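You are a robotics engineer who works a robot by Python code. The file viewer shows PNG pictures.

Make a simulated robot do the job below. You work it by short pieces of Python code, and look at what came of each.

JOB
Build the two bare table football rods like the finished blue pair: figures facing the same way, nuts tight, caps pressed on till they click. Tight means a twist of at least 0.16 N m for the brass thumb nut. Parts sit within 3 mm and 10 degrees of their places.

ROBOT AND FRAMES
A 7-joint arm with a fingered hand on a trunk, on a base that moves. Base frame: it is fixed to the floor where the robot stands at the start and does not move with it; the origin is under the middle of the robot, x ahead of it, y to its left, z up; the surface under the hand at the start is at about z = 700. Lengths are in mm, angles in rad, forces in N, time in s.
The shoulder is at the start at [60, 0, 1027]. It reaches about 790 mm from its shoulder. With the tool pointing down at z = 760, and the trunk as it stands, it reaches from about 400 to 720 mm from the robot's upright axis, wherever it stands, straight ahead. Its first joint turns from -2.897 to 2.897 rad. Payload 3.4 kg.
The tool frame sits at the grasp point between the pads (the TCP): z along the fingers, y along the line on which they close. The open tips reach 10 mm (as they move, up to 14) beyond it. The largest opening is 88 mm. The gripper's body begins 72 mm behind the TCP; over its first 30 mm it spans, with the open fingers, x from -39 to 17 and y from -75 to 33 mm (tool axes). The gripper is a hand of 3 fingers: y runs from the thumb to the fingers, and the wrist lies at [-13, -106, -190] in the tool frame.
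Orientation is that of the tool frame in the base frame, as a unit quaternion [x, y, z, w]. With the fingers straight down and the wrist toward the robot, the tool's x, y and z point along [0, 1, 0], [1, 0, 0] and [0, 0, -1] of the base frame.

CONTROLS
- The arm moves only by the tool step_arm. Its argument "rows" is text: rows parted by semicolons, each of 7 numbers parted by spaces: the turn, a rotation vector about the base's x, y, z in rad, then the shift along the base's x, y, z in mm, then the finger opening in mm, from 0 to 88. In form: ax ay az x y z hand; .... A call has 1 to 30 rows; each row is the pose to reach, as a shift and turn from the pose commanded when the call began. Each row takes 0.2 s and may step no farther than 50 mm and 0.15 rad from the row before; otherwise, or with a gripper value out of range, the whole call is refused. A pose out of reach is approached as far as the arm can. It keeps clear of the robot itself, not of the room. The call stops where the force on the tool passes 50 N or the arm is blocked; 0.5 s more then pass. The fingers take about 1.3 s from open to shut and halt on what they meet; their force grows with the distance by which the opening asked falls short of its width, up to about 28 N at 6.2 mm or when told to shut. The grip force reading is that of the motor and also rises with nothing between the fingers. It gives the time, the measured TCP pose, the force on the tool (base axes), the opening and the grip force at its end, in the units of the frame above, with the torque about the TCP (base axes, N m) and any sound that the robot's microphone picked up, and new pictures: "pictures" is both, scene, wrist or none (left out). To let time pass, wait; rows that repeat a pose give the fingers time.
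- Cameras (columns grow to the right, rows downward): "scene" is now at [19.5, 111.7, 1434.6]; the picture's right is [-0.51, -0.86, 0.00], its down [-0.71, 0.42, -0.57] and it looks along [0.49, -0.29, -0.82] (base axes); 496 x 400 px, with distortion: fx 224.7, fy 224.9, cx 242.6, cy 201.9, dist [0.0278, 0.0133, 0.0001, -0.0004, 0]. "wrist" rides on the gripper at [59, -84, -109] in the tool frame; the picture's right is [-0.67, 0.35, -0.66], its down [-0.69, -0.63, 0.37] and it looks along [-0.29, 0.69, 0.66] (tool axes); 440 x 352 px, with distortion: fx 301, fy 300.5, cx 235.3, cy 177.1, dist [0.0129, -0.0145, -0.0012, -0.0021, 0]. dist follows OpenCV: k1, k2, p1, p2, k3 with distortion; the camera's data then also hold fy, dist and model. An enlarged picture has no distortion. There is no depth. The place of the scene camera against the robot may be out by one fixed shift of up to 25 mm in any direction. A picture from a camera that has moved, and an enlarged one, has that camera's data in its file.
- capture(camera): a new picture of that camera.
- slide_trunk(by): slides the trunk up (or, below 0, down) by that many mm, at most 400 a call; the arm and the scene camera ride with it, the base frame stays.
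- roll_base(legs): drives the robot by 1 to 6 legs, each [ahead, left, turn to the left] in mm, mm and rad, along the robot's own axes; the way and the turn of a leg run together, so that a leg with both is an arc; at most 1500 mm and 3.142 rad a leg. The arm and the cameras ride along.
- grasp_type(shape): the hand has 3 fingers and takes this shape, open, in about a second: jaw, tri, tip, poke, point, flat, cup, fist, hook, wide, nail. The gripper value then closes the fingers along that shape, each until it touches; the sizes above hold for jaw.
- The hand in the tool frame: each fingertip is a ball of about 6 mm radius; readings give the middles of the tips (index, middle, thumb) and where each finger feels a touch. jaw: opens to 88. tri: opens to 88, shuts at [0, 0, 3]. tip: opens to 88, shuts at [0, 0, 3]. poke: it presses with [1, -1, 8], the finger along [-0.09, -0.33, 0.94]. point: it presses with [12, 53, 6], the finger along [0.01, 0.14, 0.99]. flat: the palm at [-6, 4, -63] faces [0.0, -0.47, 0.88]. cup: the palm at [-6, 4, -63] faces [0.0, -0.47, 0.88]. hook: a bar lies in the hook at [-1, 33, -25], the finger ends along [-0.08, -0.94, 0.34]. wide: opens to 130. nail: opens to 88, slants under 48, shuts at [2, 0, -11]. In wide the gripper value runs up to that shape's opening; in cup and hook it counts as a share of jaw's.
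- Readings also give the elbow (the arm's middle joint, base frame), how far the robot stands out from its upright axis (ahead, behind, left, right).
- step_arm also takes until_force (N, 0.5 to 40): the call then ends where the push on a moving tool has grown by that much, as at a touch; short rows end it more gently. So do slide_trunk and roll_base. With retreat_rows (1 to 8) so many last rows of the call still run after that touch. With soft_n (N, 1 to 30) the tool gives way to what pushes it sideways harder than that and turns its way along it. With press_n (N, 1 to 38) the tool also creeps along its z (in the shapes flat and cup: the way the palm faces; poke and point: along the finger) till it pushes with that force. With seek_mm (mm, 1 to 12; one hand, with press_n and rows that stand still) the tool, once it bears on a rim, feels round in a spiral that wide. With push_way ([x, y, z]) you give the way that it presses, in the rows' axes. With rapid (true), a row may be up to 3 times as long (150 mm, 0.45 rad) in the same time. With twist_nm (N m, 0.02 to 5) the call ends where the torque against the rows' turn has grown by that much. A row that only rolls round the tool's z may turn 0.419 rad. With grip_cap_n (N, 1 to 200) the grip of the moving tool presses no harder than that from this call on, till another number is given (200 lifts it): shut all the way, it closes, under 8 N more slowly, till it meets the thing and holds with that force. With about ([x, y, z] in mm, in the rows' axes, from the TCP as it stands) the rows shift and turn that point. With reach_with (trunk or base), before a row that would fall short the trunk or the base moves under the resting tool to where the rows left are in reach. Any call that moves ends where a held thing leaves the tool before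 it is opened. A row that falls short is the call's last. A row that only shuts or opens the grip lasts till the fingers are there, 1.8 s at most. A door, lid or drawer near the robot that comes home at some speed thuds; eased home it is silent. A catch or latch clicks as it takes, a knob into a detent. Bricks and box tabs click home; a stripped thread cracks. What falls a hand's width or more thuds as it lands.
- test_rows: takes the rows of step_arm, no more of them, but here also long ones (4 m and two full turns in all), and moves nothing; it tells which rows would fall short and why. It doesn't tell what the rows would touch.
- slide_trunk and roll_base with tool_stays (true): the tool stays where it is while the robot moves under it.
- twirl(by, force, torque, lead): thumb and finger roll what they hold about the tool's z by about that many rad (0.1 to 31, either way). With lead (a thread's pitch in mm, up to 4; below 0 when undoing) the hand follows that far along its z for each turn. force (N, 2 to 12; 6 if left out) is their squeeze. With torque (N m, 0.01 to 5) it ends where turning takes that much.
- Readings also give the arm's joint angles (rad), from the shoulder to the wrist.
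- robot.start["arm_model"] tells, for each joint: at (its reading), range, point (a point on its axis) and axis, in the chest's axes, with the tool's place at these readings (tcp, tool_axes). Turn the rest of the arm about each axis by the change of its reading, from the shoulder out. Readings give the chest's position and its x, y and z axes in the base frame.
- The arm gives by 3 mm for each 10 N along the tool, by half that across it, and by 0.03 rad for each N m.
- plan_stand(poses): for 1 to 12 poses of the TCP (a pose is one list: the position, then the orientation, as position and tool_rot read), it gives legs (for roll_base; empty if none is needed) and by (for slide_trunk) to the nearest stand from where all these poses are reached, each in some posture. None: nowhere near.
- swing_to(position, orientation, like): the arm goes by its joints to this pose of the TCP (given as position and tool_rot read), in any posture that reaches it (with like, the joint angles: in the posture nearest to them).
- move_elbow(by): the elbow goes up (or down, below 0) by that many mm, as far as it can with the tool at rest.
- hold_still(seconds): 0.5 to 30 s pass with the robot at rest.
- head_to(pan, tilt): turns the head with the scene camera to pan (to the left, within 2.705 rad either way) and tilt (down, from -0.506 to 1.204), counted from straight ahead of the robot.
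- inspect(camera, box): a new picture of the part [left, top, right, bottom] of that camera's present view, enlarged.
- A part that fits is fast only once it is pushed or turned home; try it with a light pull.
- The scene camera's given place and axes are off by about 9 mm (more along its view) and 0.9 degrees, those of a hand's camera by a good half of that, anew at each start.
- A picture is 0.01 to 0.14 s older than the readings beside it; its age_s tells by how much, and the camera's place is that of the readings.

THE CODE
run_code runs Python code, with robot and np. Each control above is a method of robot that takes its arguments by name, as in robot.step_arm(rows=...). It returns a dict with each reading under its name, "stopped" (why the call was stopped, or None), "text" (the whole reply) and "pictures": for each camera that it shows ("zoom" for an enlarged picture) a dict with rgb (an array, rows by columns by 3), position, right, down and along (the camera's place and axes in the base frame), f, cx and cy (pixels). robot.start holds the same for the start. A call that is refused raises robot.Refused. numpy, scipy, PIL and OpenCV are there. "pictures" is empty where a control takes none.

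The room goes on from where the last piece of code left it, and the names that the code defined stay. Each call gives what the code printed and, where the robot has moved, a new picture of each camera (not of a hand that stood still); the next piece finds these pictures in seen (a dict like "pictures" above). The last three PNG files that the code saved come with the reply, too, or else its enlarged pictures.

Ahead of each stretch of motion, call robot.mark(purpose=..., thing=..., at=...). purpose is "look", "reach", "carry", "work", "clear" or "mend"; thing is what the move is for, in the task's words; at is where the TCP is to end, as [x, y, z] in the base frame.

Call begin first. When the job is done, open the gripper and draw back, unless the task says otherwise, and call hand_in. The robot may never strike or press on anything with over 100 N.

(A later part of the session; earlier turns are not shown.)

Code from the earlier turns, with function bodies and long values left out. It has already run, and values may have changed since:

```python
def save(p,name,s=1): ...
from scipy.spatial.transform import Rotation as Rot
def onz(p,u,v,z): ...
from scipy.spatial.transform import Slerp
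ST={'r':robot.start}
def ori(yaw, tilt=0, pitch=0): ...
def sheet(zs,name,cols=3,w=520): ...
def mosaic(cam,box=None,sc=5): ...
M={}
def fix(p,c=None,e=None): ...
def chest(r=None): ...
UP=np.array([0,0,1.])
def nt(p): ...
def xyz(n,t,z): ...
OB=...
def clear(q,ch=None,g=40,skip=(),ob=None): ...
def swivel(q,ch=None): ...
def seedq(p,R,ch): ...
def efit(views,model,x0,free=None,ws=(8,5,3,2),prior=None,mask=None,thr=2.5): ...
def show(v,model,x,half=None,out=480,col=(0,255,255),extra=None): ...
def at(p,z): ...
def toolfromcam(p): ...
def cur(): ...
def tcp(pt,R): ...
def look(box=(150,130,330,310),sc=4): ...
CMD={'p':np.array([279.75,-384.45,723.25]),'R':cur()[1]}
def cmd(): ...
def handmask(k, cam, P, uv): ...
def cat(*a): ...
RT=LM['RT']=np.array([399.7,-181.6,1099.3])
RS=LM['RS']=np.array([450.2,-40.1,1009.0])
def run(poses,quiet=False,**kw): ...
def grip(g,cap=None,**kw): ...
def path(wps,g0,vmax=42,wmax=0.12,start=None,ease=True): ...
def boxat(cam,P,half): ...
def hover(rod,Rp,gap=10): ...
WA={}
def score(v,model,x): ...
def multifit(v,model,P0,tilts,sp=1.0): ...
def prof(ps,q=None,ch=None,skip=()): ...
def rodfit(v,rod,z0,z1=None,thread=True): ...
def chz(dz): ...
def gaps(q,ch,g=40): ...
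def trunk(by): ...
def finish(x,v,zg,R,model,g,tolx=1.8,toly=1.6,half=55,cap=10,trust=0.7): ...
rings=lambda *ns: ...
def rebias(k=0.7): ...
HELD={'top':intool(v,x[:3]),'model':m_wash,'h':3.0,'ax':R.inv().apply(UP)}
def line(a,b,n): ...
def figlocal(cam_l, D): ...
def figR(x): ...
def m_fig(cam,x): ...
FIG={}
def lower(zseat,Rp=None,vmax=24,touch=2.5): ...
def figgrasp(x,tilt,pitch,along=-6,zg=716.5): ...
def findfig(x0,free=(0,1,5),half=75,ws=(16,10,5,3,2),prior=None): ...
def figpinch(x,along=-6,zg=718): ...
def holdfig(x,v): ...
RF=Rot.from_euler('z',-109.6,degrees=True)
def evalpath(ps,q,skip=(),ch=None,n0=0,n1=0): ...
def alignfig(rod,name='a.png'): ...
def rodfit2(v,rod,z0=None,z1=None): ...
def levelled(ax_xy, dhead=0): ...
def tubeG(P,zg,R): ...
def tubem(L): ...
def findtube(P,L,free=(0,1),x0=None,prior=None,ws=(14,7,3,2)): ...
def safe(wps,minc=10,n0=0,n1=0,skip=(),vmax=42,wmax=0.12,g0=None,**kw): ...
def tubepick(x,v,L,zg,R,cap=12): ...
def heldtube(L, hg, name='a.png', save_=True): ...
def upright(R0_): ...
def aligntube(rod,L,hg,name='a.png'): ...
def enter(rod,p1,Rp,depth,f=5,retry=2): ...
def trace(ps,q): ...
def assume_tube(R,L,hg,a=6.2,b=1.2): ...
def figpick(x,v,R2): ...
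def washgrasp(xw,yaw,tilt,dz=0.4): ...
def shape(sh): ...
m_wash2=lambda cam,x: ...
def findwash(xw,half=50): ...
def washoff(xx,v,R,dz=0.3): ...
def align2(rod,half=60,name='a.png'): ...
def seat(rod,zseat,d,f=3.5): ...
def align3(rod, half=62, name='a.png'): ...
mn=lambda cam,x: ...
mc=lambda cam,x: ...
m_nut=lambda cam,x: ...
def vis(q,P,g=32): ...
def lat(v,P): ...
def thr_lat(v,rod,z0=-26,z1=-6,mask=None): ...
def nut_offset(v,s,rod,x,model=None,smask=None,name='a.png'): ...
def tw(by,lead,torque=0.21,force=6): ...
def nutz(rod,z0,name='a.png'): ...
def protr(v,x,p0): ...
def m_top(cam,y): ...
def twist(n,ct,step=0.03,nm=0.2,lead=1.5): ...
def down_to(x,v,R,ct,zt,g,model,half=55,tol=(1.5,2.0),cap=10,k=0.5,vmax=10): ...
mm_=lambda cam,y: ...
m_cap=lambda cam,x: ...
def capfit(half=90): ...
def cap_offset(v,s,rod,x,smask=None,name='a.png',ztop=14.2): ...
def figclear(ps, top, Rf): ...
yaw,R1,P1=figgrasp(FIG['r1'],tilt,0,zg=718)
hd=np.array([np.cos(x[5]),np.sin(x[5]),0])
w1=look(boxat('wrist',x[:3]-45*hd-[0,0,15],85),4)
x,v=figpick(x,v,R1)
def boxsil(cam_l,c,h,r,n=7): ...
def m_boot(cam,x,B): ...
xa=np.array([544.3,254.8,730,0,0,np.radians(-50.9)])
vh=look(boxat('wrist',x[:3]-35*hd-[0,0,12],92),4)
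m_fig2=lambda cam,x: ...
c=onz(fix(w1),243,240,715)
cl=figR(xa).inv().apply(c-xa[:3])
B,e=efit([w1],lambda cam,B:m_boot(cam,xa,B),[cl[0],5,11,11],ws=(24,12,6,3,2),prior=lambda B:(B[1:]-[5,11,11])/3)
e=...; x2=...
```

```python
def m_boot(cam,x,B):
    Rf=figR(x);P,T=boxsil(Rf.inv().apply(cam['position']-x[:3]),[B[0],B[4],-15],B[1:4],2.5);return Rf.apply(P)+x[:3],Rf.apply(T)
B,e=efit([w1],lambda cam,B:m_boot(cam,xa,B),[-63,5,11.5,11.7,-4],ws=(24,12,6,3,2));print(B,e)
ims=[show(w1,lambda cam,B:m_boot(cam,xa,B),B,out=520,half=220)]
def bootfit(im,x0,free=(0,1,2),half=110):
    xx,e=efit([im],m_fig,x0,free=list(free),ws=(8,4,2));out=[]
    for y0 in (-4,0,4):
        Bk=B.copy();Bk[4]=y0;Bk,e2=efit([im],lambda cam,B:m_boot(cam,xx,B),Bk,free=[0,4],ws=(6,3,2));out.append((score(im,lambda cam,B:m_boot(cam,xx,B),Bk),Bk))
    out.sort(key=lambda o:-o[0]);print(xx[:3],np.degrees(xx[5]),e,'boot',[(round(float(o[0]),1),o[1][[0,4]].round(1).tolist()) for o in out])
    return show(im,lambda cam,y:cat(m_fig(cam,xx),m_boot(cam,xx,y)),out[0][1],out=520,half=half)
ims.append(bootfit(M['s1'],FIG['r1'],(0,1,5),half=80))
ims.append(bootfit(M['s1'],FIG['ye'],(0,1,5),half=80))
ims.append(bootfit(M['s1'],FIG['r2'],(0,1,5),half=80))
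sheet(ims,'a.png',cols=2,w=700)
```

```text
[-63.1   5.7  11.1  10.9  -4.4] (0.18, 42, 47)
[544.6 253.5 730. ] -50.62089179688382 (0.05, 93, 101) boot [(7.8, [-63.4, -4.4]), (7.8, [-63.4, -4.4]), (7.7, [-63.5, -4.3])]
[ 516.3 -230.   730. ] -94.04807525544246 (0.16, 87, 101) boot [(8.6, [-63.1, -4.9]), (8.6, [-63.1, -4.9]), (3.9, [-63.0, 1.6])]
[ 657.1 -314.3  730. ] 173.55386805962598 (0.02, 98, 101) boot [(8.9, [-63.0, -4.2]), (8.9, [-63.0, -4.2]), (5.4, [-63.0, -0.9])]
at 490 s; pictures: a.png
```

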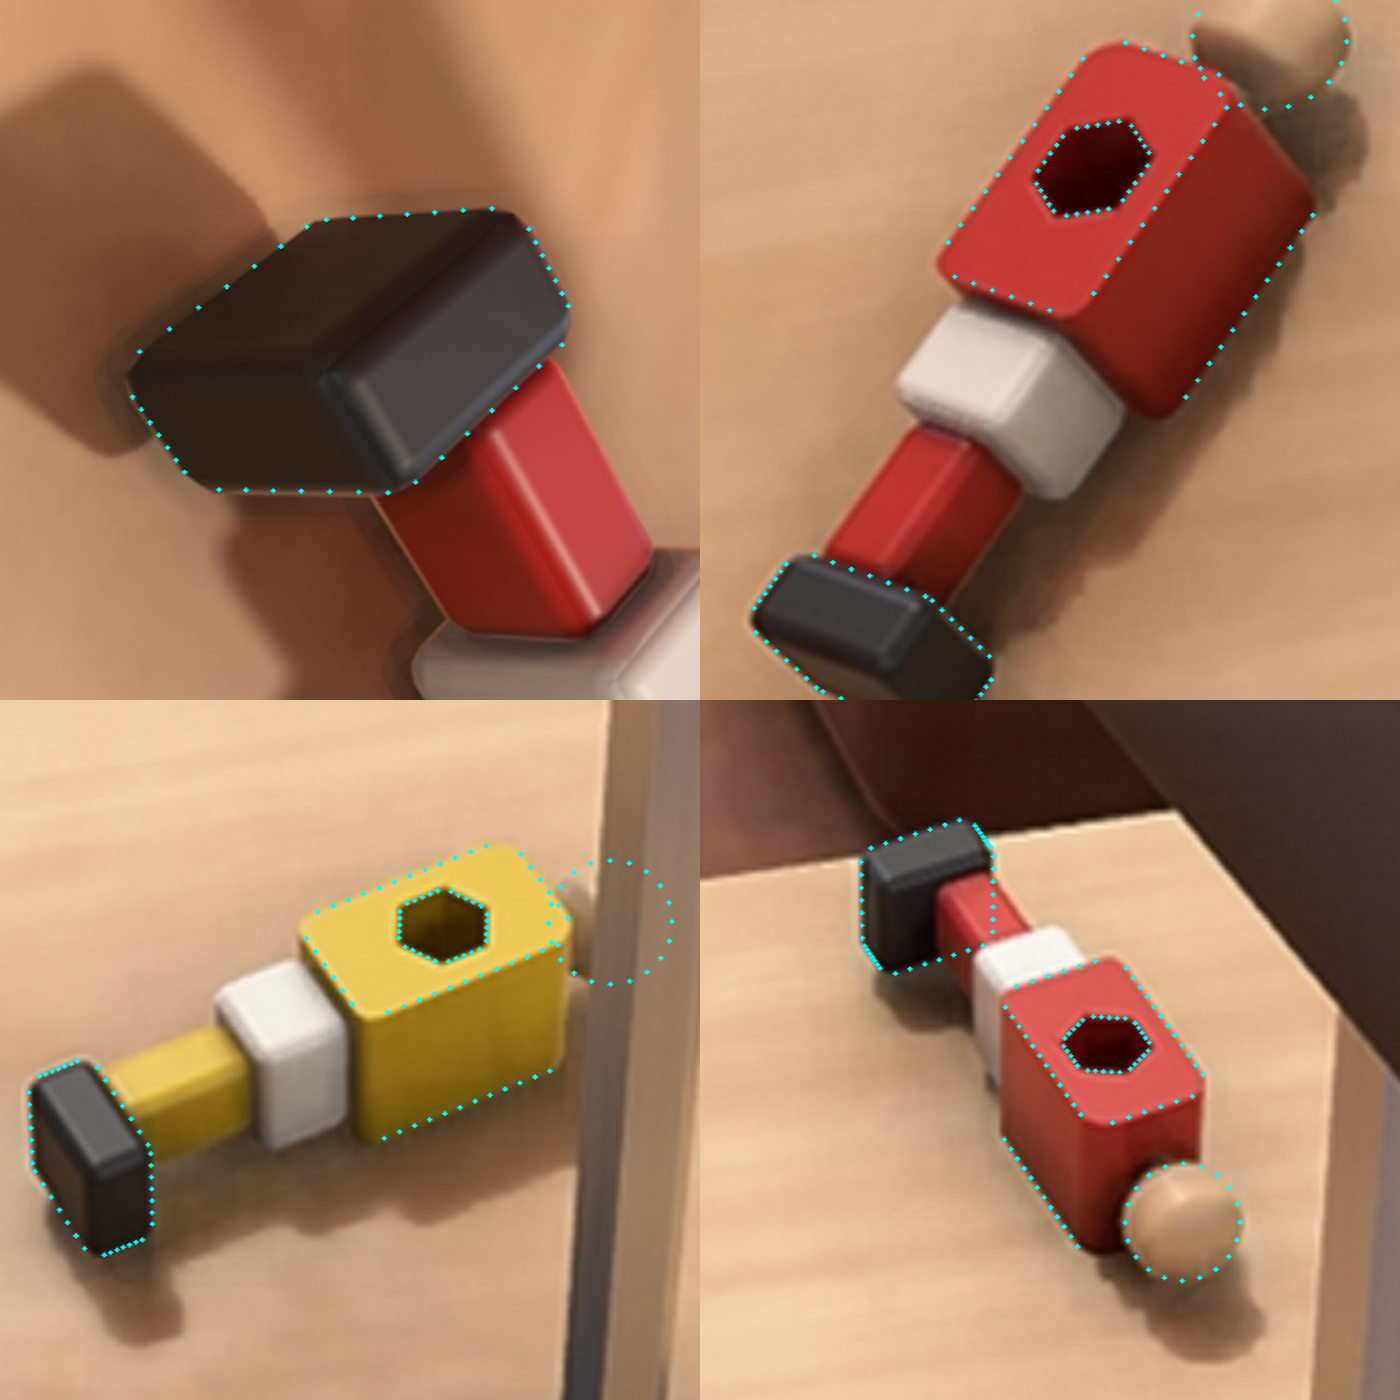

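```python
ims=[]
h0=np.radians(-109.6)
for P in ([747.9,14.5,1050.5],[747.0,14.5,811],[RT[0],RT[1],810],[RS[0],RS[1],886]):
    im=mosaic('scene',boxat('scene',np.array(P)+[8,22,-15],32),6)
    ims.append(bootfit(im,[*P,0,0,h0],(0,1),half=130))
for k in ('s1','s2','s3','s5'):
    try: ims.append(bootfit(M[k],[797.5,156,886,0,0,h0],(0,1),half=100))
    except Exception as e: print(k,e)
sheet(ims,'a.png',cols=4,w=480)
```

```text
[ 746.5   15.  1050.5] -109.60000000000001 (0.36, 70, 100) boot [(7.8, [-63.2, -4.0]), (7.8, [-63.2, -4.0]), (7.7, [-63.2, -3.7])]
[744.7  15.4 811. ] -109.60000000000001 (0.27, 68, 100) boot [(9.5, [-63.0, -3.8]), (9.5, [-63.0, -3.8]), (9.5, [-62.9, -4.5])]
[ 399.3 -181.   810. ] -109.60000000000001 (0.24, 63, 100) boot [(9.8, [-62.9, -3.6]), (9.8, [-63.0, -3.7]), (4.4, [-62.6, 8.1])]
[448.9 -39.4 886. ] -109.60000000000001 (0.29, 67, 100) boot [(10.9, [-63.0, -4.6]), (10.9, [-63.0, -4.6]), (10.8, [-63.0, -4.4])]
[795.2 156.7 886. ] -109.60000000000001 (0.3, 75, 100) boot [(7.0, [-63.1, -4.5]), (7.0, [-63.1, -4.5]), (3.0, [-63.3, 5.2])]
[795.5 156.5 886. ] -109.60000000000001 (0.25, 76, 100) boot [(7.2, [-63.4, -4.6]), (7.2, [-63.4, -4.6]), (7.2, [-63.4, -4.2])]
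[795.1 156.9 886. ] -109.60000000000001 (0.27, 74, 100) boot [(6.2, [-63.0, -4.7]), (6.2, [-63.0, -4.7]), (2.6, [-63.0, 4.2])]
numpy/_core/fromnumeric.py:3860: RuntimeWarning: Mean of empty slice.
  return _methods._mean(a, axis=axis, dtype=dtype,
numpy/_core/_methods.py:144: RuntimeWarning: invalid value encountered in scalar divide
  ret = ret.dtype.type(ret / rcount)
[797.5 156.  886. ] -109.60000000000001 (nan, 0, 100) boot [(1.2, [-63.1, 4.0]), (1.1, [-63.1, -4.0]), (1.1, [-63.1, 0.0])]
at 490 s; pictures: a.png
```

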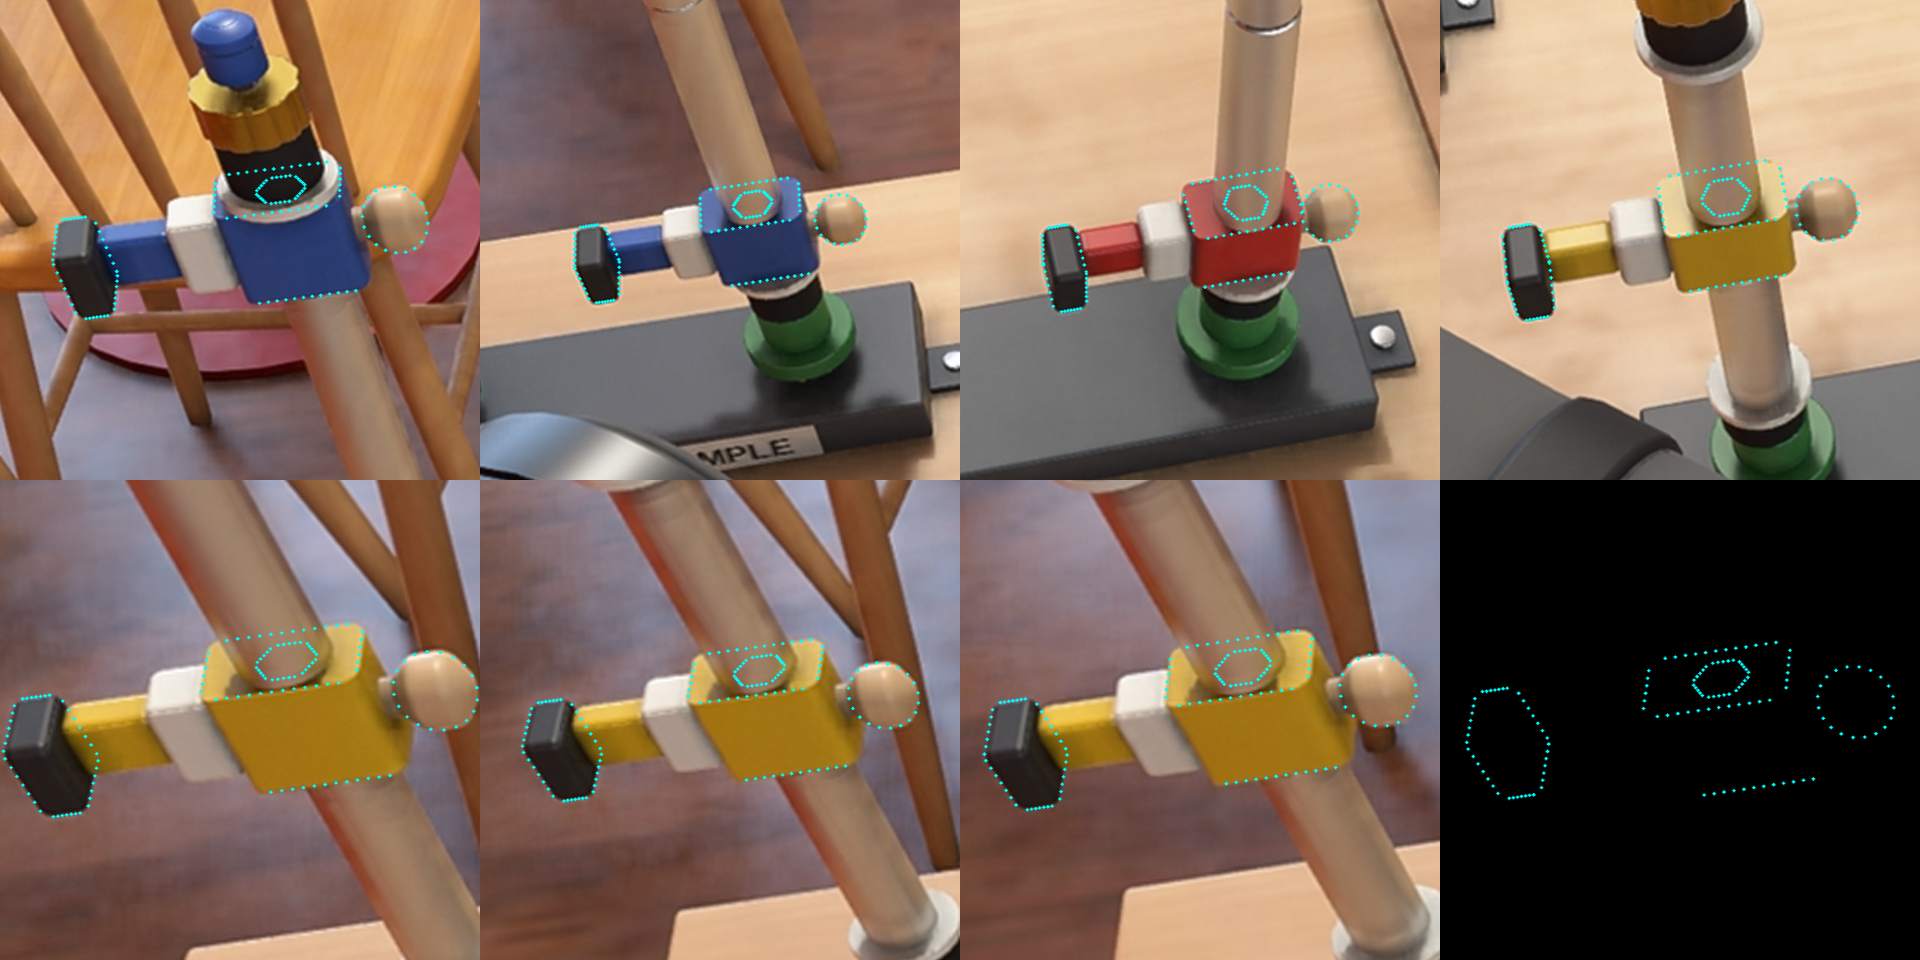

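```python
x2,e=efit([vh],m_fig2,[542.3,255.7,730,0,0,np.radians(-50.8)],ws=(14,8,4,2),mask=handmask,prior=lambda y:np.r_[(y[2]-730)/0.15,y[3:5]/0.005]);print(x2[:3],np.degrees(x2[3:]),e)
i0=show(vh,m_fig2,x2,out=700);holdfig(x2,vh);HELD['model']=m_fig2
P1=cmd()[0];R2=RF*HELD['Rf'].inv();P2=hover(RT,R2,10);sl=Slerp([0,1],Rot.concatenate([R1,R2]))
w=[(P1+[0,0,45],R1,0),(np.array([545,190,960.]),sl(0.2),0),(np.array([520,30,1115.]),sl(0.55),0),(P2+[40,45,20],sl(0.9),0),(P2,R2,0)]
ps=path(w,0);print(figclear(ps[3:-4],HELD['top'],HELD['Rf']))
robot.mark(purpose='carry',thing='red figure onto the tall rod',at=[float(v) for v in at(RT,1050.3)-R2.apply(HELD['top'])])
r=safe(w,n0=2,n1=2,g0=26)
def figwrist(rod):
    p,Rc=cur();P0=p+Rc.apply(HELD['top']);v=look(boxat('wrist',P0+Rc.apply(HELD['Rf'].apply([-15,0,-30])),125),4);pw,Rw=toolfromcam(v)
    def vec(P,Rf): a=Rf.apply(UP);h=Rf.apply([1,0,0]);return np.array([*P,a[0],a[1],np.arctan2(h[1],h[0])])
    x0=vec(pw+Rw.apply(HELD['top']),Rw*HELD['Rf'])
    x,e=efit([v],m_fig2,x0,ws=(16,8,4,2),mask=handmask,prior=lambda y:np.r_[(y[:3]-x0[:3])/0.3,(y[3:5]-x0[3:5])/0.02]);print('wrist: moved in hand',x[:3]-x0[:3],'tilt',np.degrees(x[3:5]),'heading %.1f'%np.degrees(x[5]),e)
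    holdfig(x,v);HELD['model']=m_fig2;y,mod=rodfit2(v,rod,z0=rod[2]-75);x1=vec(p+Rc.apply(HELD['top']),Rc*HELD['Rf']);bot=lambda x:x[:3]-30*np.array([x[3],x[4],1])
    print('bottom - rod: arm',bot(x1)-rod,'wrist',bot(x)-at(y,rod[2]),'tracking',p-CMD['p'],'lat',lat(v,rod))
    return x,v,show(v,m_fig2,x,out=800,half=480,extra=mod(fix(v),y)[0])
x,v,i1=figwrist(RT);sheet([i0,i1],'a.png',w=800)
```

```text
[542.9 253.8 729.8] [ -0.    2.2 -50.8] (0.2, 83, 149)
in tool [-13.6  -1.7  -3.1] [-179.5  -28.2 -178.8]
(52.8, 'RT')
plan: rows 21 clear 38.9 margin 0.41 err 0.0 dq 0.14 sw -1 [0.16, -0.24, -0.06, 2.15, -0.78, 0.71, 0.43]
t 495.6 pos [402.5, -173.2, 1131.2] F [-0.3, 0.6, -0.4] T [-0.02, 0.01, 0.0] w 16.9 ff 13.7 stop None
    ['touch: [[5.3, 9.6, 3.7], [-8.9, 10.1, 3.1], [-0.2, -13.5, 1.6]]']
    err [-2.4 -0.1  0.5] [ 0.2  0.2 -0.2] q [0.152, -0.246, -0.07, 2.15, -0.78, 0.716, 0.422] tips [4.7, 12.2, 4.2] [0.2, -17.8, 2.1]
wrist: moved in hand [0.2 0.3 0.4] tilt [2.1 0.1] heading -109.7 (0.33, 84, 151)
in tool [-13.5  -1.6  -3.6] [-178.5  -27.2 -176.8]
  rod seen 1.0 to the left (0.63, 64, 65)
bottom - rod: arm [-3.4  0.1 10.9] wrist [-4.3  0.7 10.4] tracking [-2.4 -0.1  0.5] lat [1.  0.3]
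at 496 s; pictures: scene, wrist, a.png
```

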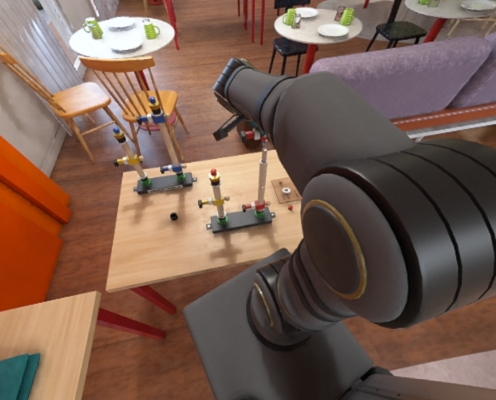

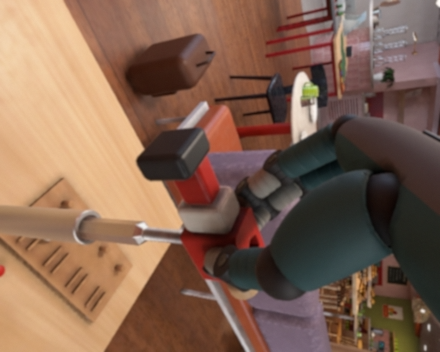

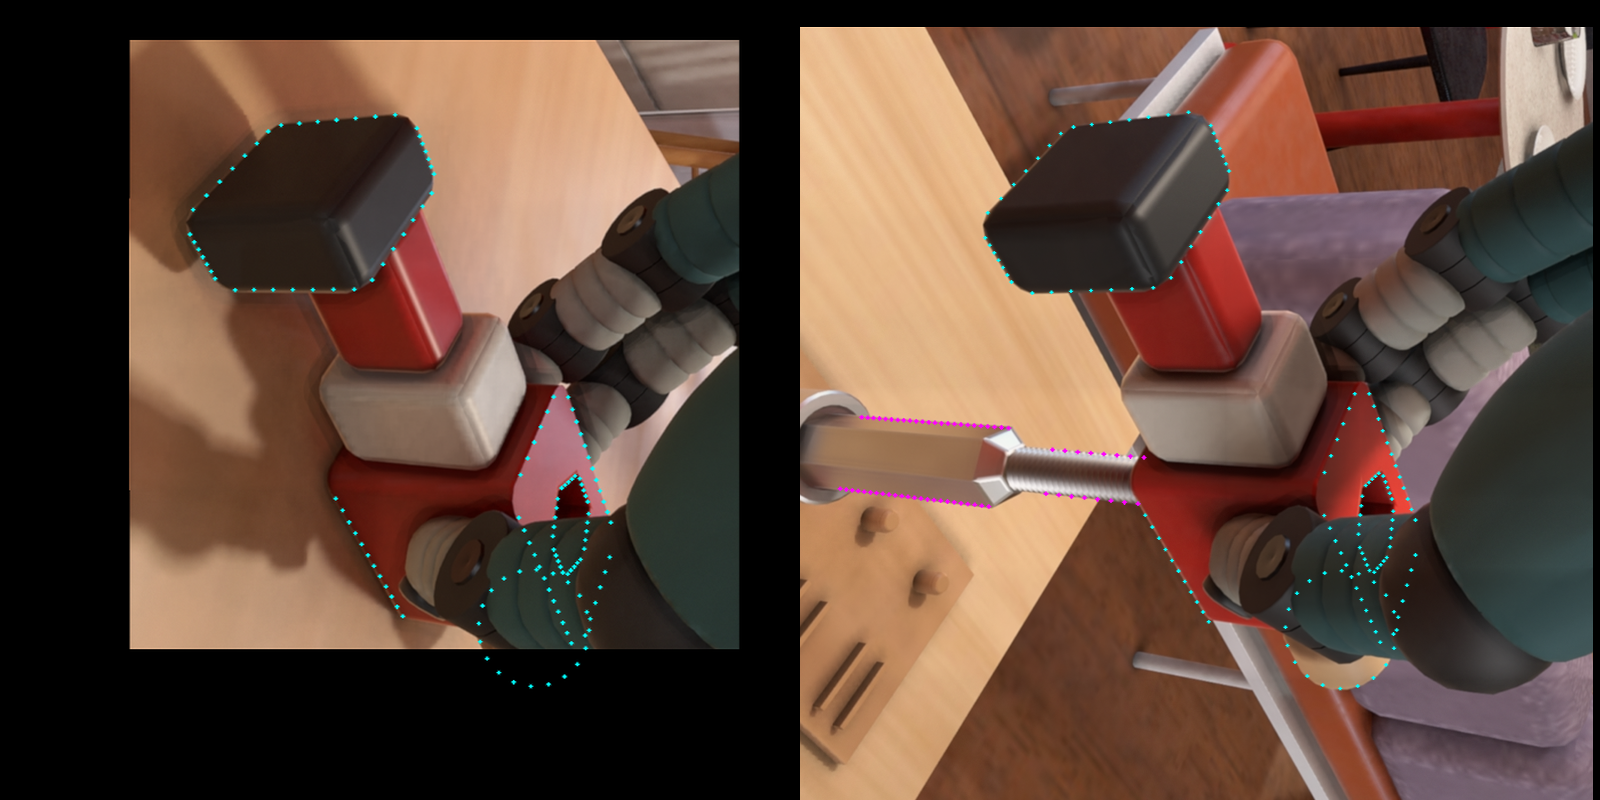

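```python
s=mosaic('scene',boxat('scene',at(RT,1115),41),6)
p,Rc=cur();P0=p+Rc.apply(HELD['top']);F=Rc*HELD['Rf'];a=F.apply(UP);h=F.apply([1,0,0]);x1=np.array([*P0,a[0],a[1],np.arctan2(h[1],h[0])])
xs,es=efit([s],m_fig2,x1,ws=(6,3,2),mask=handmask,prior=lambda y:np.r_[(y[:3]-x1[:3])/0.6,(y[3:5]-x1[3:5])/0.02]);print(xs[:3]-x1[:3],np.degrees(xs[3:]),es)
ys,mods=rodfit2(s,RT,z0=RT[2]-75)
sheet([show(s,m_fig2,x1,out=780,half=190),show(s,m_fig2,xs,out=780,half=190,extra=mods(fix(s),ys)[0])],'a.png',w=780)
```

```text
[-0.  -1.5 -0.5] [   2.2   -0.8 -108.8] (0.3, 66, 151)
  rod seen -0.1 to the left (0.27, 62, 65)
at 496 s; pictures: a.png
```

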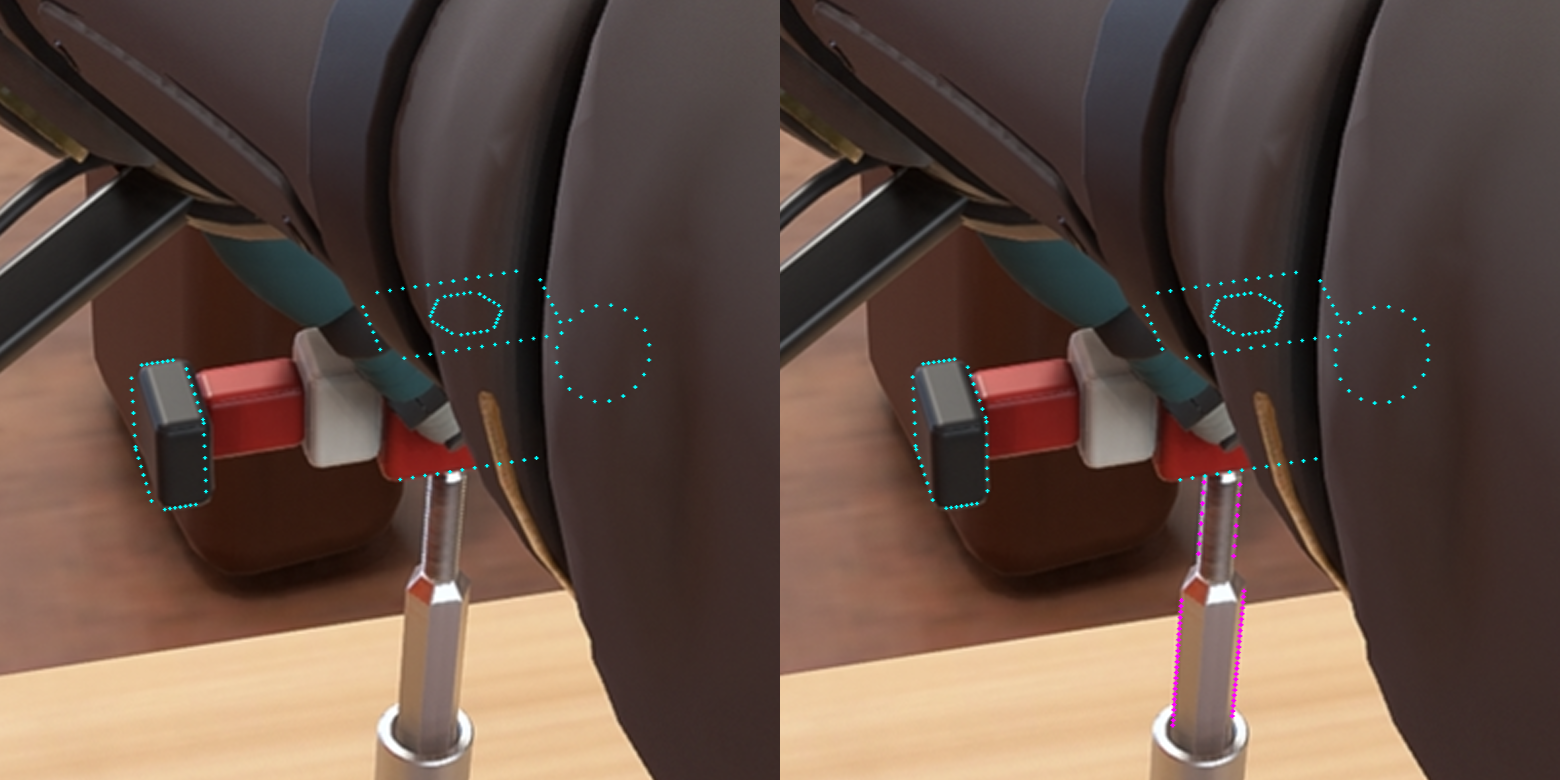

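```python
p1,Rp=levelled(np.radians([1.3,-0.2]),dhead=-0.2);p1=p1+[3.4,0.5,0]
off=HELD['h']-Rp.apply(HELD['top'])[2]
ps=[(cmd()[0]+(p1-cmd()[0])*0.7+[0,0,-2],Rp,0),(p1+[0,0,-5],Rp,0)]+[(at(p1,RT[2]-k+off),Rp,0) for k in (-1,4,9,14,19,23,26.5,29.5,32.5,35.5,38.5,42,46)]
r=run(ps,until_force=4.5);print('bottom below tip',RT[2]-(cur()[0][2]-off))
```

```text
t 499.3 pos [407.1, -172.6, 1073.8] F [-2.1, -0.1, 1.7] T [-0.01, 0.04, -0.03] w 15.0 ff 14.0 stop None
    ['touch: [[5.8, 9.1, 4.2], [-9.0, 9.5, 2.5], [0.9, -14.2, 2.7]]']
    err [-1.6 -0.4 -0.2] [-0.   0.3 -0.1] q [0.206, -0.166, -0.017, 2.278, -1.005, 0.564, 0.714] tips [5.6, 11.8, 3.8] [-0.4, -18.4, 1.9]
bottom below tip 46.15513645923079
at 499 s; pictures: scene, wrist
```

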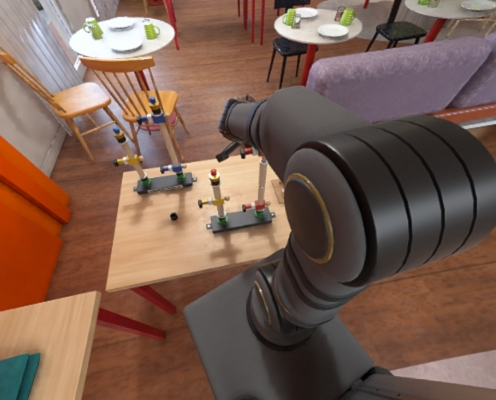

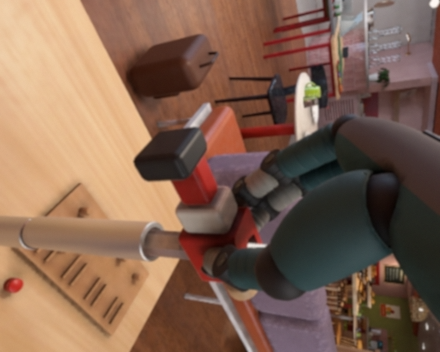

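```python
p,Rc=cmd();p=p+[-0.6,0,0];zs=1020.6
ps=[(at(p,zs+off+k),Rc,0) for k in (28,23,18,13,9,6,3.5,1.5,-0.5,-2.5,-4.5)]
r=run(ps,until_force=4.5);print('bottom z',cur()[0][2]-off)
v=look(boxat('wrist',cur()[0],110),4);save(v,'a.png')
```

```text
t 502.2 pos [405.8, -171.9, 1041.5] F [-0.5, -0.7, 2.2] T [0.01, -0.01, -0.02] w 14.6 ff 13.8 stop stopped in row 11: the force on the tool changed by as much as was asked; the commanded pose now lies on the row's line, as far along as the tool got
    ['touch: [[6.0, 8.8, 4.0], [-8.5, 9.2, 3.0], [0.1, -13.6, 3.3]]']
    err [-1.5 -0.3  0. ] [ 0.   0.2 -0. ] q [0.23, -0.103, 0.007, 2.332, -1.176, 0.508, 0.918] tips [5.6, 11.8, 3.8] [-0.4, -18.4, 1.9]
bottom z 1020.9381190744006
at 502 s; pictures: scene, wrist, a.png
```

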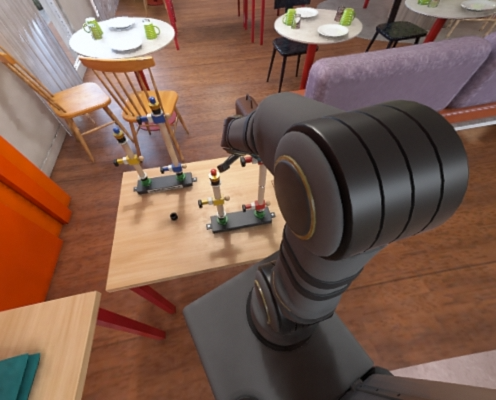

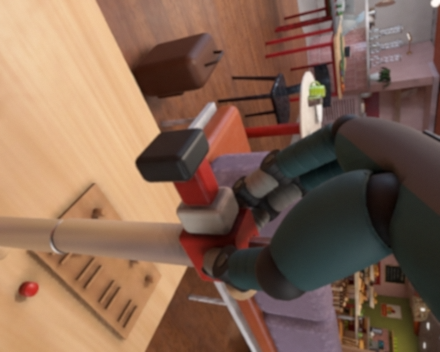

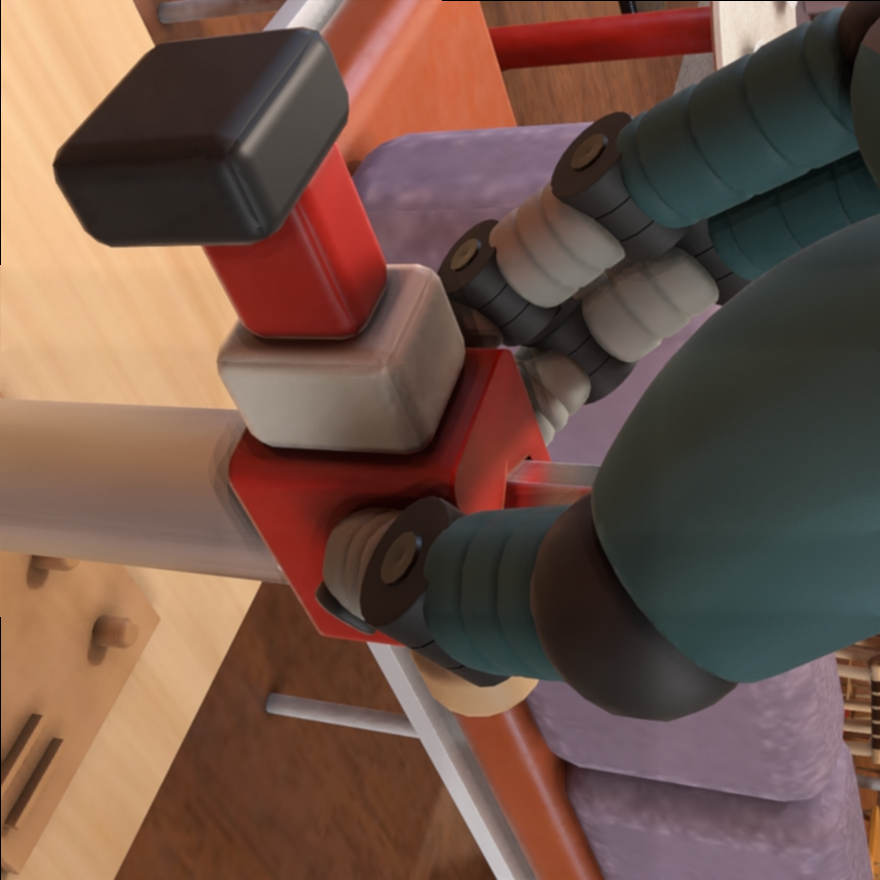

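```python
OB['fig3']=(np.array([389.7,-209.9,1035.]),np.array([420.3,-123.1,1035.]),17)
xw=WA['wa1'][:5];print(xw)
ims=[]
for k in ('s3','s5','w3','w5','w2'):
    try: ims.append(show(M[k],m_wash2,xw,out=520,half=110 if k[0]=='s' else 130))
    except Exception as e: print(k,e)
sheet(ims,'a.png')
p0,Rc=cmd();q0=np.array(ST['r']['joint angles'])
for yaw,tilt in ((53,-42),(53,-35),(53,30),(53,22),(40,-42),(70,-42),(-20,35),(-20,-42)):
    R1,c,nrm=washgrasp(xw,yaw,tilt);P1=tcp(c,R1);qn,e=seedq(P1,R1.as_matrix(),chest());qn=np.array(qn)
    print(yaw,tilt,qn.round(2).tolist(),round(e,1),clear(qn,None,44),'lean %.0f'%np.degrees(np.arccos(-R1.apply([0,0,1])[2])))
```

```text
[ 447.4 -353.1  716.9    0.2   -0.1]
53 -42 [0.96, 1.36, 0.0, 1.17, 1.14, 0.79, -2.97] 0.0 (79.0, 'fig1', 25) lean 27
53 -35 [0.95, 1.4, 0.0, 1.03, 0.95, 0.86, -2.7] 0.0 (79.8, 'fig3', 11) lean 20
53 30 [0.89, 1.72, -0.0, 0.23, 0.59, 1.66, -1.51] 150.1 (52.6, 'fig1', 32) lean 45
53 22 [0.88, 1.75, -0.0, 0.23, 0.53, 1.62, -1.61] 113.8 (50.2, 'stand', 32) lean 37
40 -42 [0.91, 1.27, 0.0, 1.36, 1.42, 0.58, -3.0] 23.8 (67.3, 'fig3', 12) lean 28
70 -42 [1.0, 1.58, 0.0, 0.73, 0.89, 1.15, -2.88] 0.0 (76.7, 'stand', 28) lean 27
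-20 35 [1.0, 1.84, -0.0, 0.24, 0.76, 1.15, -0.72] 2.1 (97.6, 'stand', 48) lean 39
-20 -42 [0.53, 1.27, -0.01, 1.39, -1.82, 0.45, 1.2] 0.0 (-37.3, 'tubeT', 14) lean 43
at 502 s; pictures: a.png
```

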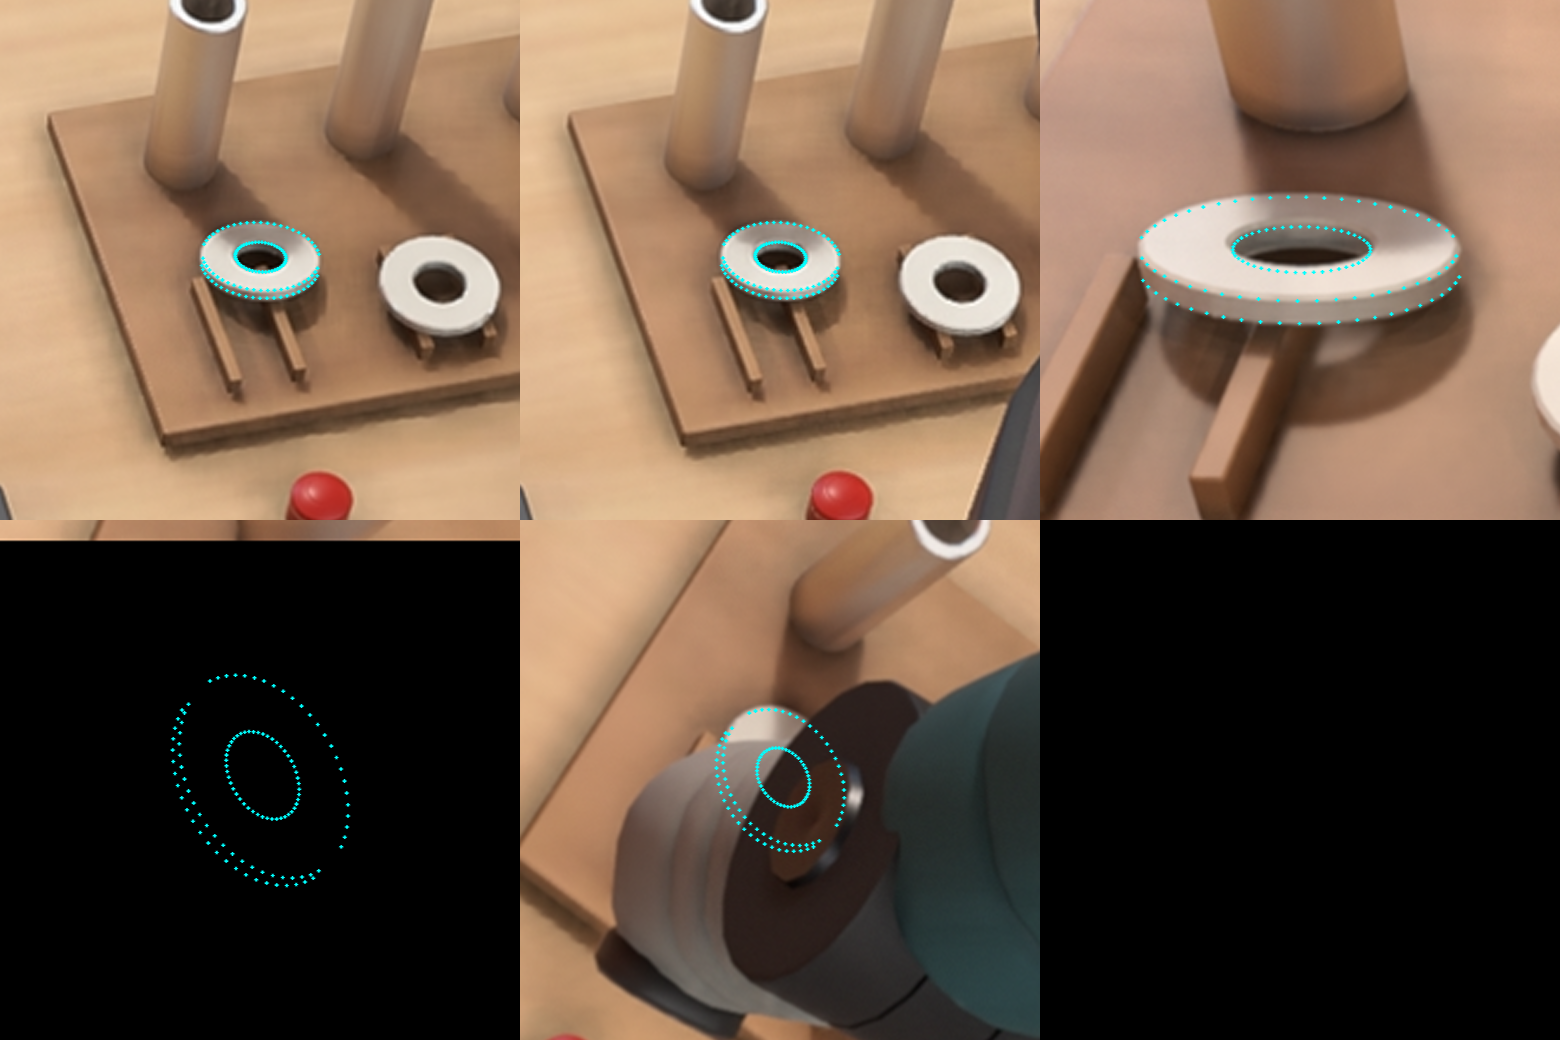

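```python
def sl2(a,b): return Slerp([0,1],Rot.concatenate([a,b]))
print(nt(p0))
up=-Rc.apply([0,0,1])
for yaw,tilt in ((53,-40),(48,-40),(58,-38)):
  R1,c,nrm=washgrasp(xw,yaw,tilt);P1=tcp(c,R1);sl=sl2(Rc,R1)
  for f1,f2,f3 in ((0.1,0.45,0.9),(0.2,0.7,1.0),(0.05,0.2,0.7)):
    w=[(p0+up*14+[0,0,18],Rc,46),(xyz(450,-12,1128),sl(f1*0.5),46),(xyz(520,-75,1135),sl(f1+0.1),48),(xyz(560,-175,1010),sl(f2),50),(P1+[5,-8,130],sl(f3),50),(P1+[0,0,50],R1,50),(P1,R1,48)]
    ps=path(w,46);q1,c_,mm,me,dq=evalpath(ps,q0,n0=4)
    print('pick',yaw,tilt,f2,len(ps),c_,'m %.2f e %.1f dq %.2f sw %.0f'%(mm,me,dq,swivel(q1)),q1.round(2).tolist(),clear(q1,None,44))
    if mm<0.08: continue
    for y2 in (-20,10,40):
        R2=ori(y2,tilt);P2=tcp(at(RT,RT[2]+14),R2);s2=sl2(R1,R2)
        w=[(P1+[0,0,50],R1,0),(xyz(560,-185,980),s2(0.2),0),(xyz(525,-115,1130),s2(0.55),0),(P2+xyz(30,-18,26),s2(0.9),0),(P2,R2,0)]
        ps=path(w,34,start=(P1,R1));ps=[(a,b,34) for a,b,c_ in ps];q2,c_,mm,me,dq=evalpath(ps,q1,n1=3)
        ps3=[(P2-[0,0,k],R2,34) for k in np.arange(10,56,9)];q3,c3,mm3,me3,dq3=evalpath(ps3,q2)
        print('    place',y2,len(ps),c_,'m %.2f e %.1f dq %.2f sw %.0f'%(mm,me,dq,swivel(q2)),q2.round(2).tolist(),'vis',vis(q2,at(RT,1105)),'down',clear(q3,None,34),'%.2f'%mm3)
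```

```text
[ 441.2  -26.7 1041.5]
pick 53 -40 0.45 20 40.3 m 0.19 e 0.0 dq 0.46 sw -11 [1.07, 1.38, 0.18, 1.13, 0.85, 0.73, -2.81] (81.0, 'fig1', 25)
    place -20 19 39.5 m 0.20 e 0.0 dq 0.46 sw 5 [0.55, -0.19, 0.39, 2.2, -0.99, 0.74, 0.59] vis (-44, 11) down (8.1, 'fig3', 32) 0.27
    place 10 17 46.2 m 0.20 e 0.0 dq 0.31 sw 13 [0.92, -0.43, 0.45, 2.37, 0.36, 0.26, -1.14] vis (-39, 15) down (4.5, 'fig3', 32) 0.09
    place 40 17 45.7 m 0.20 e 0.0 dq 0.21 sw 4 [0.91, -0.33, 0.17, 2.33, 1.11, 0.69, -2.41] vis (2, 24) down (-0.7, 'fig3', 32) 0.14
pick 53 -40 0.7 19 45.7 m 0.08 e 0.0 dq 0.56 sw 6 [0.89, 1.37, -0.1, 1.13, 1.2, 0.86, -2.92] (73.7, 'fig3', 11)
pick 53 -40 0.2 22 1.2 m 0.25 e 0.0 dq 0.33 sw -53 [1.44, 1.58, 0.82, 1.13, -0.21, 0.61, -2.27] (81.0, 'fig1', 25)
    place -20 19 39.5 m 0.37 e 0.0 dq 0.26 sw 39 [1.58, -0.64, 1.16, 2.2, -0.02, 0.49, -0.15] vis (-5, 47) down (8.1, 'fig3', 32) 0.27
    place 10 17 45.7 m 0.00 e 2.1 dq 0.79 sw -17 [2.83, 0.46, 2.57, 2.37, -1.11, 0.45, 0.11] vis (-23, 19) down (4.5, 'fig3', 32) 0.00
    place 40 17 45.7 m 0.07 e 0.0 dq 0.40 sw -28 [2.8, 0.55, 2.28, 2.33, 0.16, 0.39, -1.67] vis (2, 24) down (-0.7, 'fig3', 32) 0.09
pick 48 -40 0.45 20 36.3 m 0.24 e 0.0 dq 0.43 sw -18 [1.14, 1.35, 0.29, 1.22, 0.78, 0.58, -2.77] (79.6, 'fig1', 25)
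    place -20 19 39.5 m 0.25 e 0.0 dq 0.45 sw 5 [0.56, -0.19, 0.4, 2.2, -0.99, 0.74, 0.59] vis (-44, 11) down (8.1, 'fig3', 32) 0.27
    place 10 17 45.9 m 0.20 e 0.0 dq 0.27 sw 13 [0.96, -0.43, 0.48, 2.37, 0.42, 0.26, -1.19] vis (-40, 15) down (4.5, 'fig3', 32) 0.09
    place 40 17 45.8 m 0.24 e 0.0 dq 0.20 sw 6 [1.02, -0.33, 0.26, 2.33, 1.14, 0.71, -2.43] vis (2, 24) down (-0.7, 'fig3', 32) 0.14
pick 48 -40 0.7 19 45.6 m 0.08 e 0.0 dq 0.53 sw 1 [0.93, 1.33, -0.02, 1.22, 1.19, 0.73, -2.92] (76.6, 'fig3', 12)
pick 48 -40 0.2 21 -0.5 m 0.25 e 0.0 dq 0.31 sw -54 [1.46, 1.56, 0.83, 1.22, -0.3, 0.5, -2.14] (79.6, 'fig1', 25)
    place -20 19 39.5 m 0.37 e 0.0 dq 0.27 sw 35 [1.54, -0.58, 1.15, 2.2, -0.16, 0.5, -0.05] vis (-5, 47) down (8.1, 'fig3', 32) 0.27
    place 10 17 45.6 m 0.00 e 1.1 dq 0.75 sw -17 [2.83, 0.46, 2.57, 2.37, -1.11, 0.45, 0.11] vis (-23, 19) down (4.5, 'fig3', 32) 0.00
    place 40 17 45.8 m 0.11 e 0.0 dq 0.35 sw -30 [2.75, 0.58, 2.25, 2.33, 0.05, 0.39, -1.58] vis (2, 24) down (-0.7, 'fig3', 32) 0.13
pick 58 -38 0.45 20 46.6 m 0.23 e 0.0 dq 0.51 sw -5 [1.01, 1.43, 0.08, 0.99, 0.86, 0.9, -2.77] (81.3, 'stand', 28)
    place -20 19 39.6 m 0.23 e 0.0 dq 0.45 sw 4 [0.52, -0.2, 0.34, 2.19, -0.95, 0.73, 0.56] vis (-48, 11) down (8.2, 'fig3', 32) 0.27
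    place 10 17 46.7 m 0.21 e 0.0 dq 0.32 sw 10 [0.85, -0.4, 0.37, 2.35, 0.29, 0.28, -1.08] vis (-33, 15) down (4.5, 'fig3', 32) 0.10
    place 40 17 45.7 m 0.23 e 0.0 dq 0.22 sw 2 [0.81, -0.31, 0.08, 2.3, 1.03, 0.69, -2.33] vis (5, 24) down (-0.6, 'fig3', 32) 0.16
pick 58 -38 0.7 20 39.2 m 0.15 e 0.0 dq 0.54 sw 10 [0.87, 1.44, -0.17, 0.99, 1.15, 0.99, -2.85] (70.5, 'fig3', 9)
    place -20 19 39.6 m 0.15 e 0.0 dq 0.50 sw -0 [0.14, -0.19, -0.01, 2.19, -1.03, 0.78, 0.61] vis (-40, 12) down (8.2, 'fig3', 32) 0.27
    place 10 17 46.7 m 0.15 e 0.0 dq 0.42 sw 5 [0.63, -0.38, 0.2, 2.35, -0.0, 0.27, -0.82] vis (-27, 15) down (4.5, 'fig3', 32) 0.10
    place 40 17 45.7 m 0.15 e 0.0 dq 0.22 sw -5 [0.46, -0.31, -0.23, 2.3, 0.89, 0.61, -2.24] vis (5, 24) down (-0.6, 'fig3', 32) 0.16
pick 58 -38 0.2 22 7.0 m 0.25 e 0.0 dq 0.35 sw -46 [1.34, 1.58, 0.72, 0.99, -0.04, 0.77, -2.39] (81.3, 'stand', 28)
    place -20 19 39.6 m 0.37 e 0.0 dq 0.29 sw 35 [1.54, -0.59, 1.13, 2.19, -0.07, 0.5, -0.12] vis (-6, 47) down (8.2, 'fig3', 32) 0.27
    place 10 17 46.7 m 0.21 e 0.0 dq 0.39 sw 35 [1.54, -0.67, 0.88, 2.35, 1.17, 0.55, -1.77] vis (-33, 16) down (4.6, 'fig3', 32) 0.10
    place 40 17 45.7 m 0.00 e 0.0 dq 0.69 sw -24 [2.86, 0.49, 2.32, 2.3, 0.3, 0.45, -1.78] vis (5, 24) down (-0.6, 'fig3', 32) 0.03
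at 502 s; pictures: none, as the robot has not moved
```

```python
R1,c,nrm=washgrasp(xw,55,-40);P1=tcp(c,R1);sl=sl2(Rc,R1)
robot.mark(purpose='clear',thing='red figure on the tall rod',at=[float(v) for v in xyz(450,-12,1128)])
grip(44,quiet=True)
robot.mark(purpose='reach',thing='washer',at=[float(v) for v in P1])
w=[(p0+up*14+[0,0,18],Rc,46),(xyz(450,-12,1128),sl(0.05),46),(xyz(520,-75,1135),sl(0.2),48),(xyz(560,-175,1010),sl(0.45),50),(P1+[5,-8,130],sl(0.9),50),(P1+[0,0,42],R1,50)]
r=safe(w,n0=4)
shape('tip')
x,x2,v=findwash(xw);d,o=washoff(x,v,R1)
sheet([show(v,m_wash2,x,out=600,half=200),show(v,m_wash2,x2,out=600,half=200)],'a.png',w=600)
```

```text
plan: rows 19 clear 42.1 margin 0.20 err 0.0 dq 0.48 sw -8 [1.05, 1.25, 0.14, 1.21, 0.87, 0.8, -2.8]
t 508.3 pos [445.6, -353.6, 758.4] F [-0.3, -0.1, 0.7] T [0.04, 0.01, 0.01] w 48.7 ff 0.0 stop None
    err [-0.6 -0.7 -2.4] [-0.  -0.1 -0.2] q [1.038, 1.258, 0.117, 1.203, 0.906, 0.806, -2.815] tips [4.1, 31.0, 3.2] [-0.6, -30.9, 2.1]
tip [[-0.2, 48.7, 2.4], [-7.3, -2.6, -35.8], [0.2, -49.0, 2.3]]
fixed height: shift [-0.5  2.   0. ] (0.39, 93, 122) | free: shift [-2.5  2.1  1.7] tilt n,t [14.9 -1.4] (0.46, 110, 125) | reading - cam [ 0.2 -1.7  0.4]
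washer - pinch: across -9.8 along 3.4 normal -38.5 pinch axis out of plane 0.1 deg
at 509 s; pictures: scene, wrist, a.png
```

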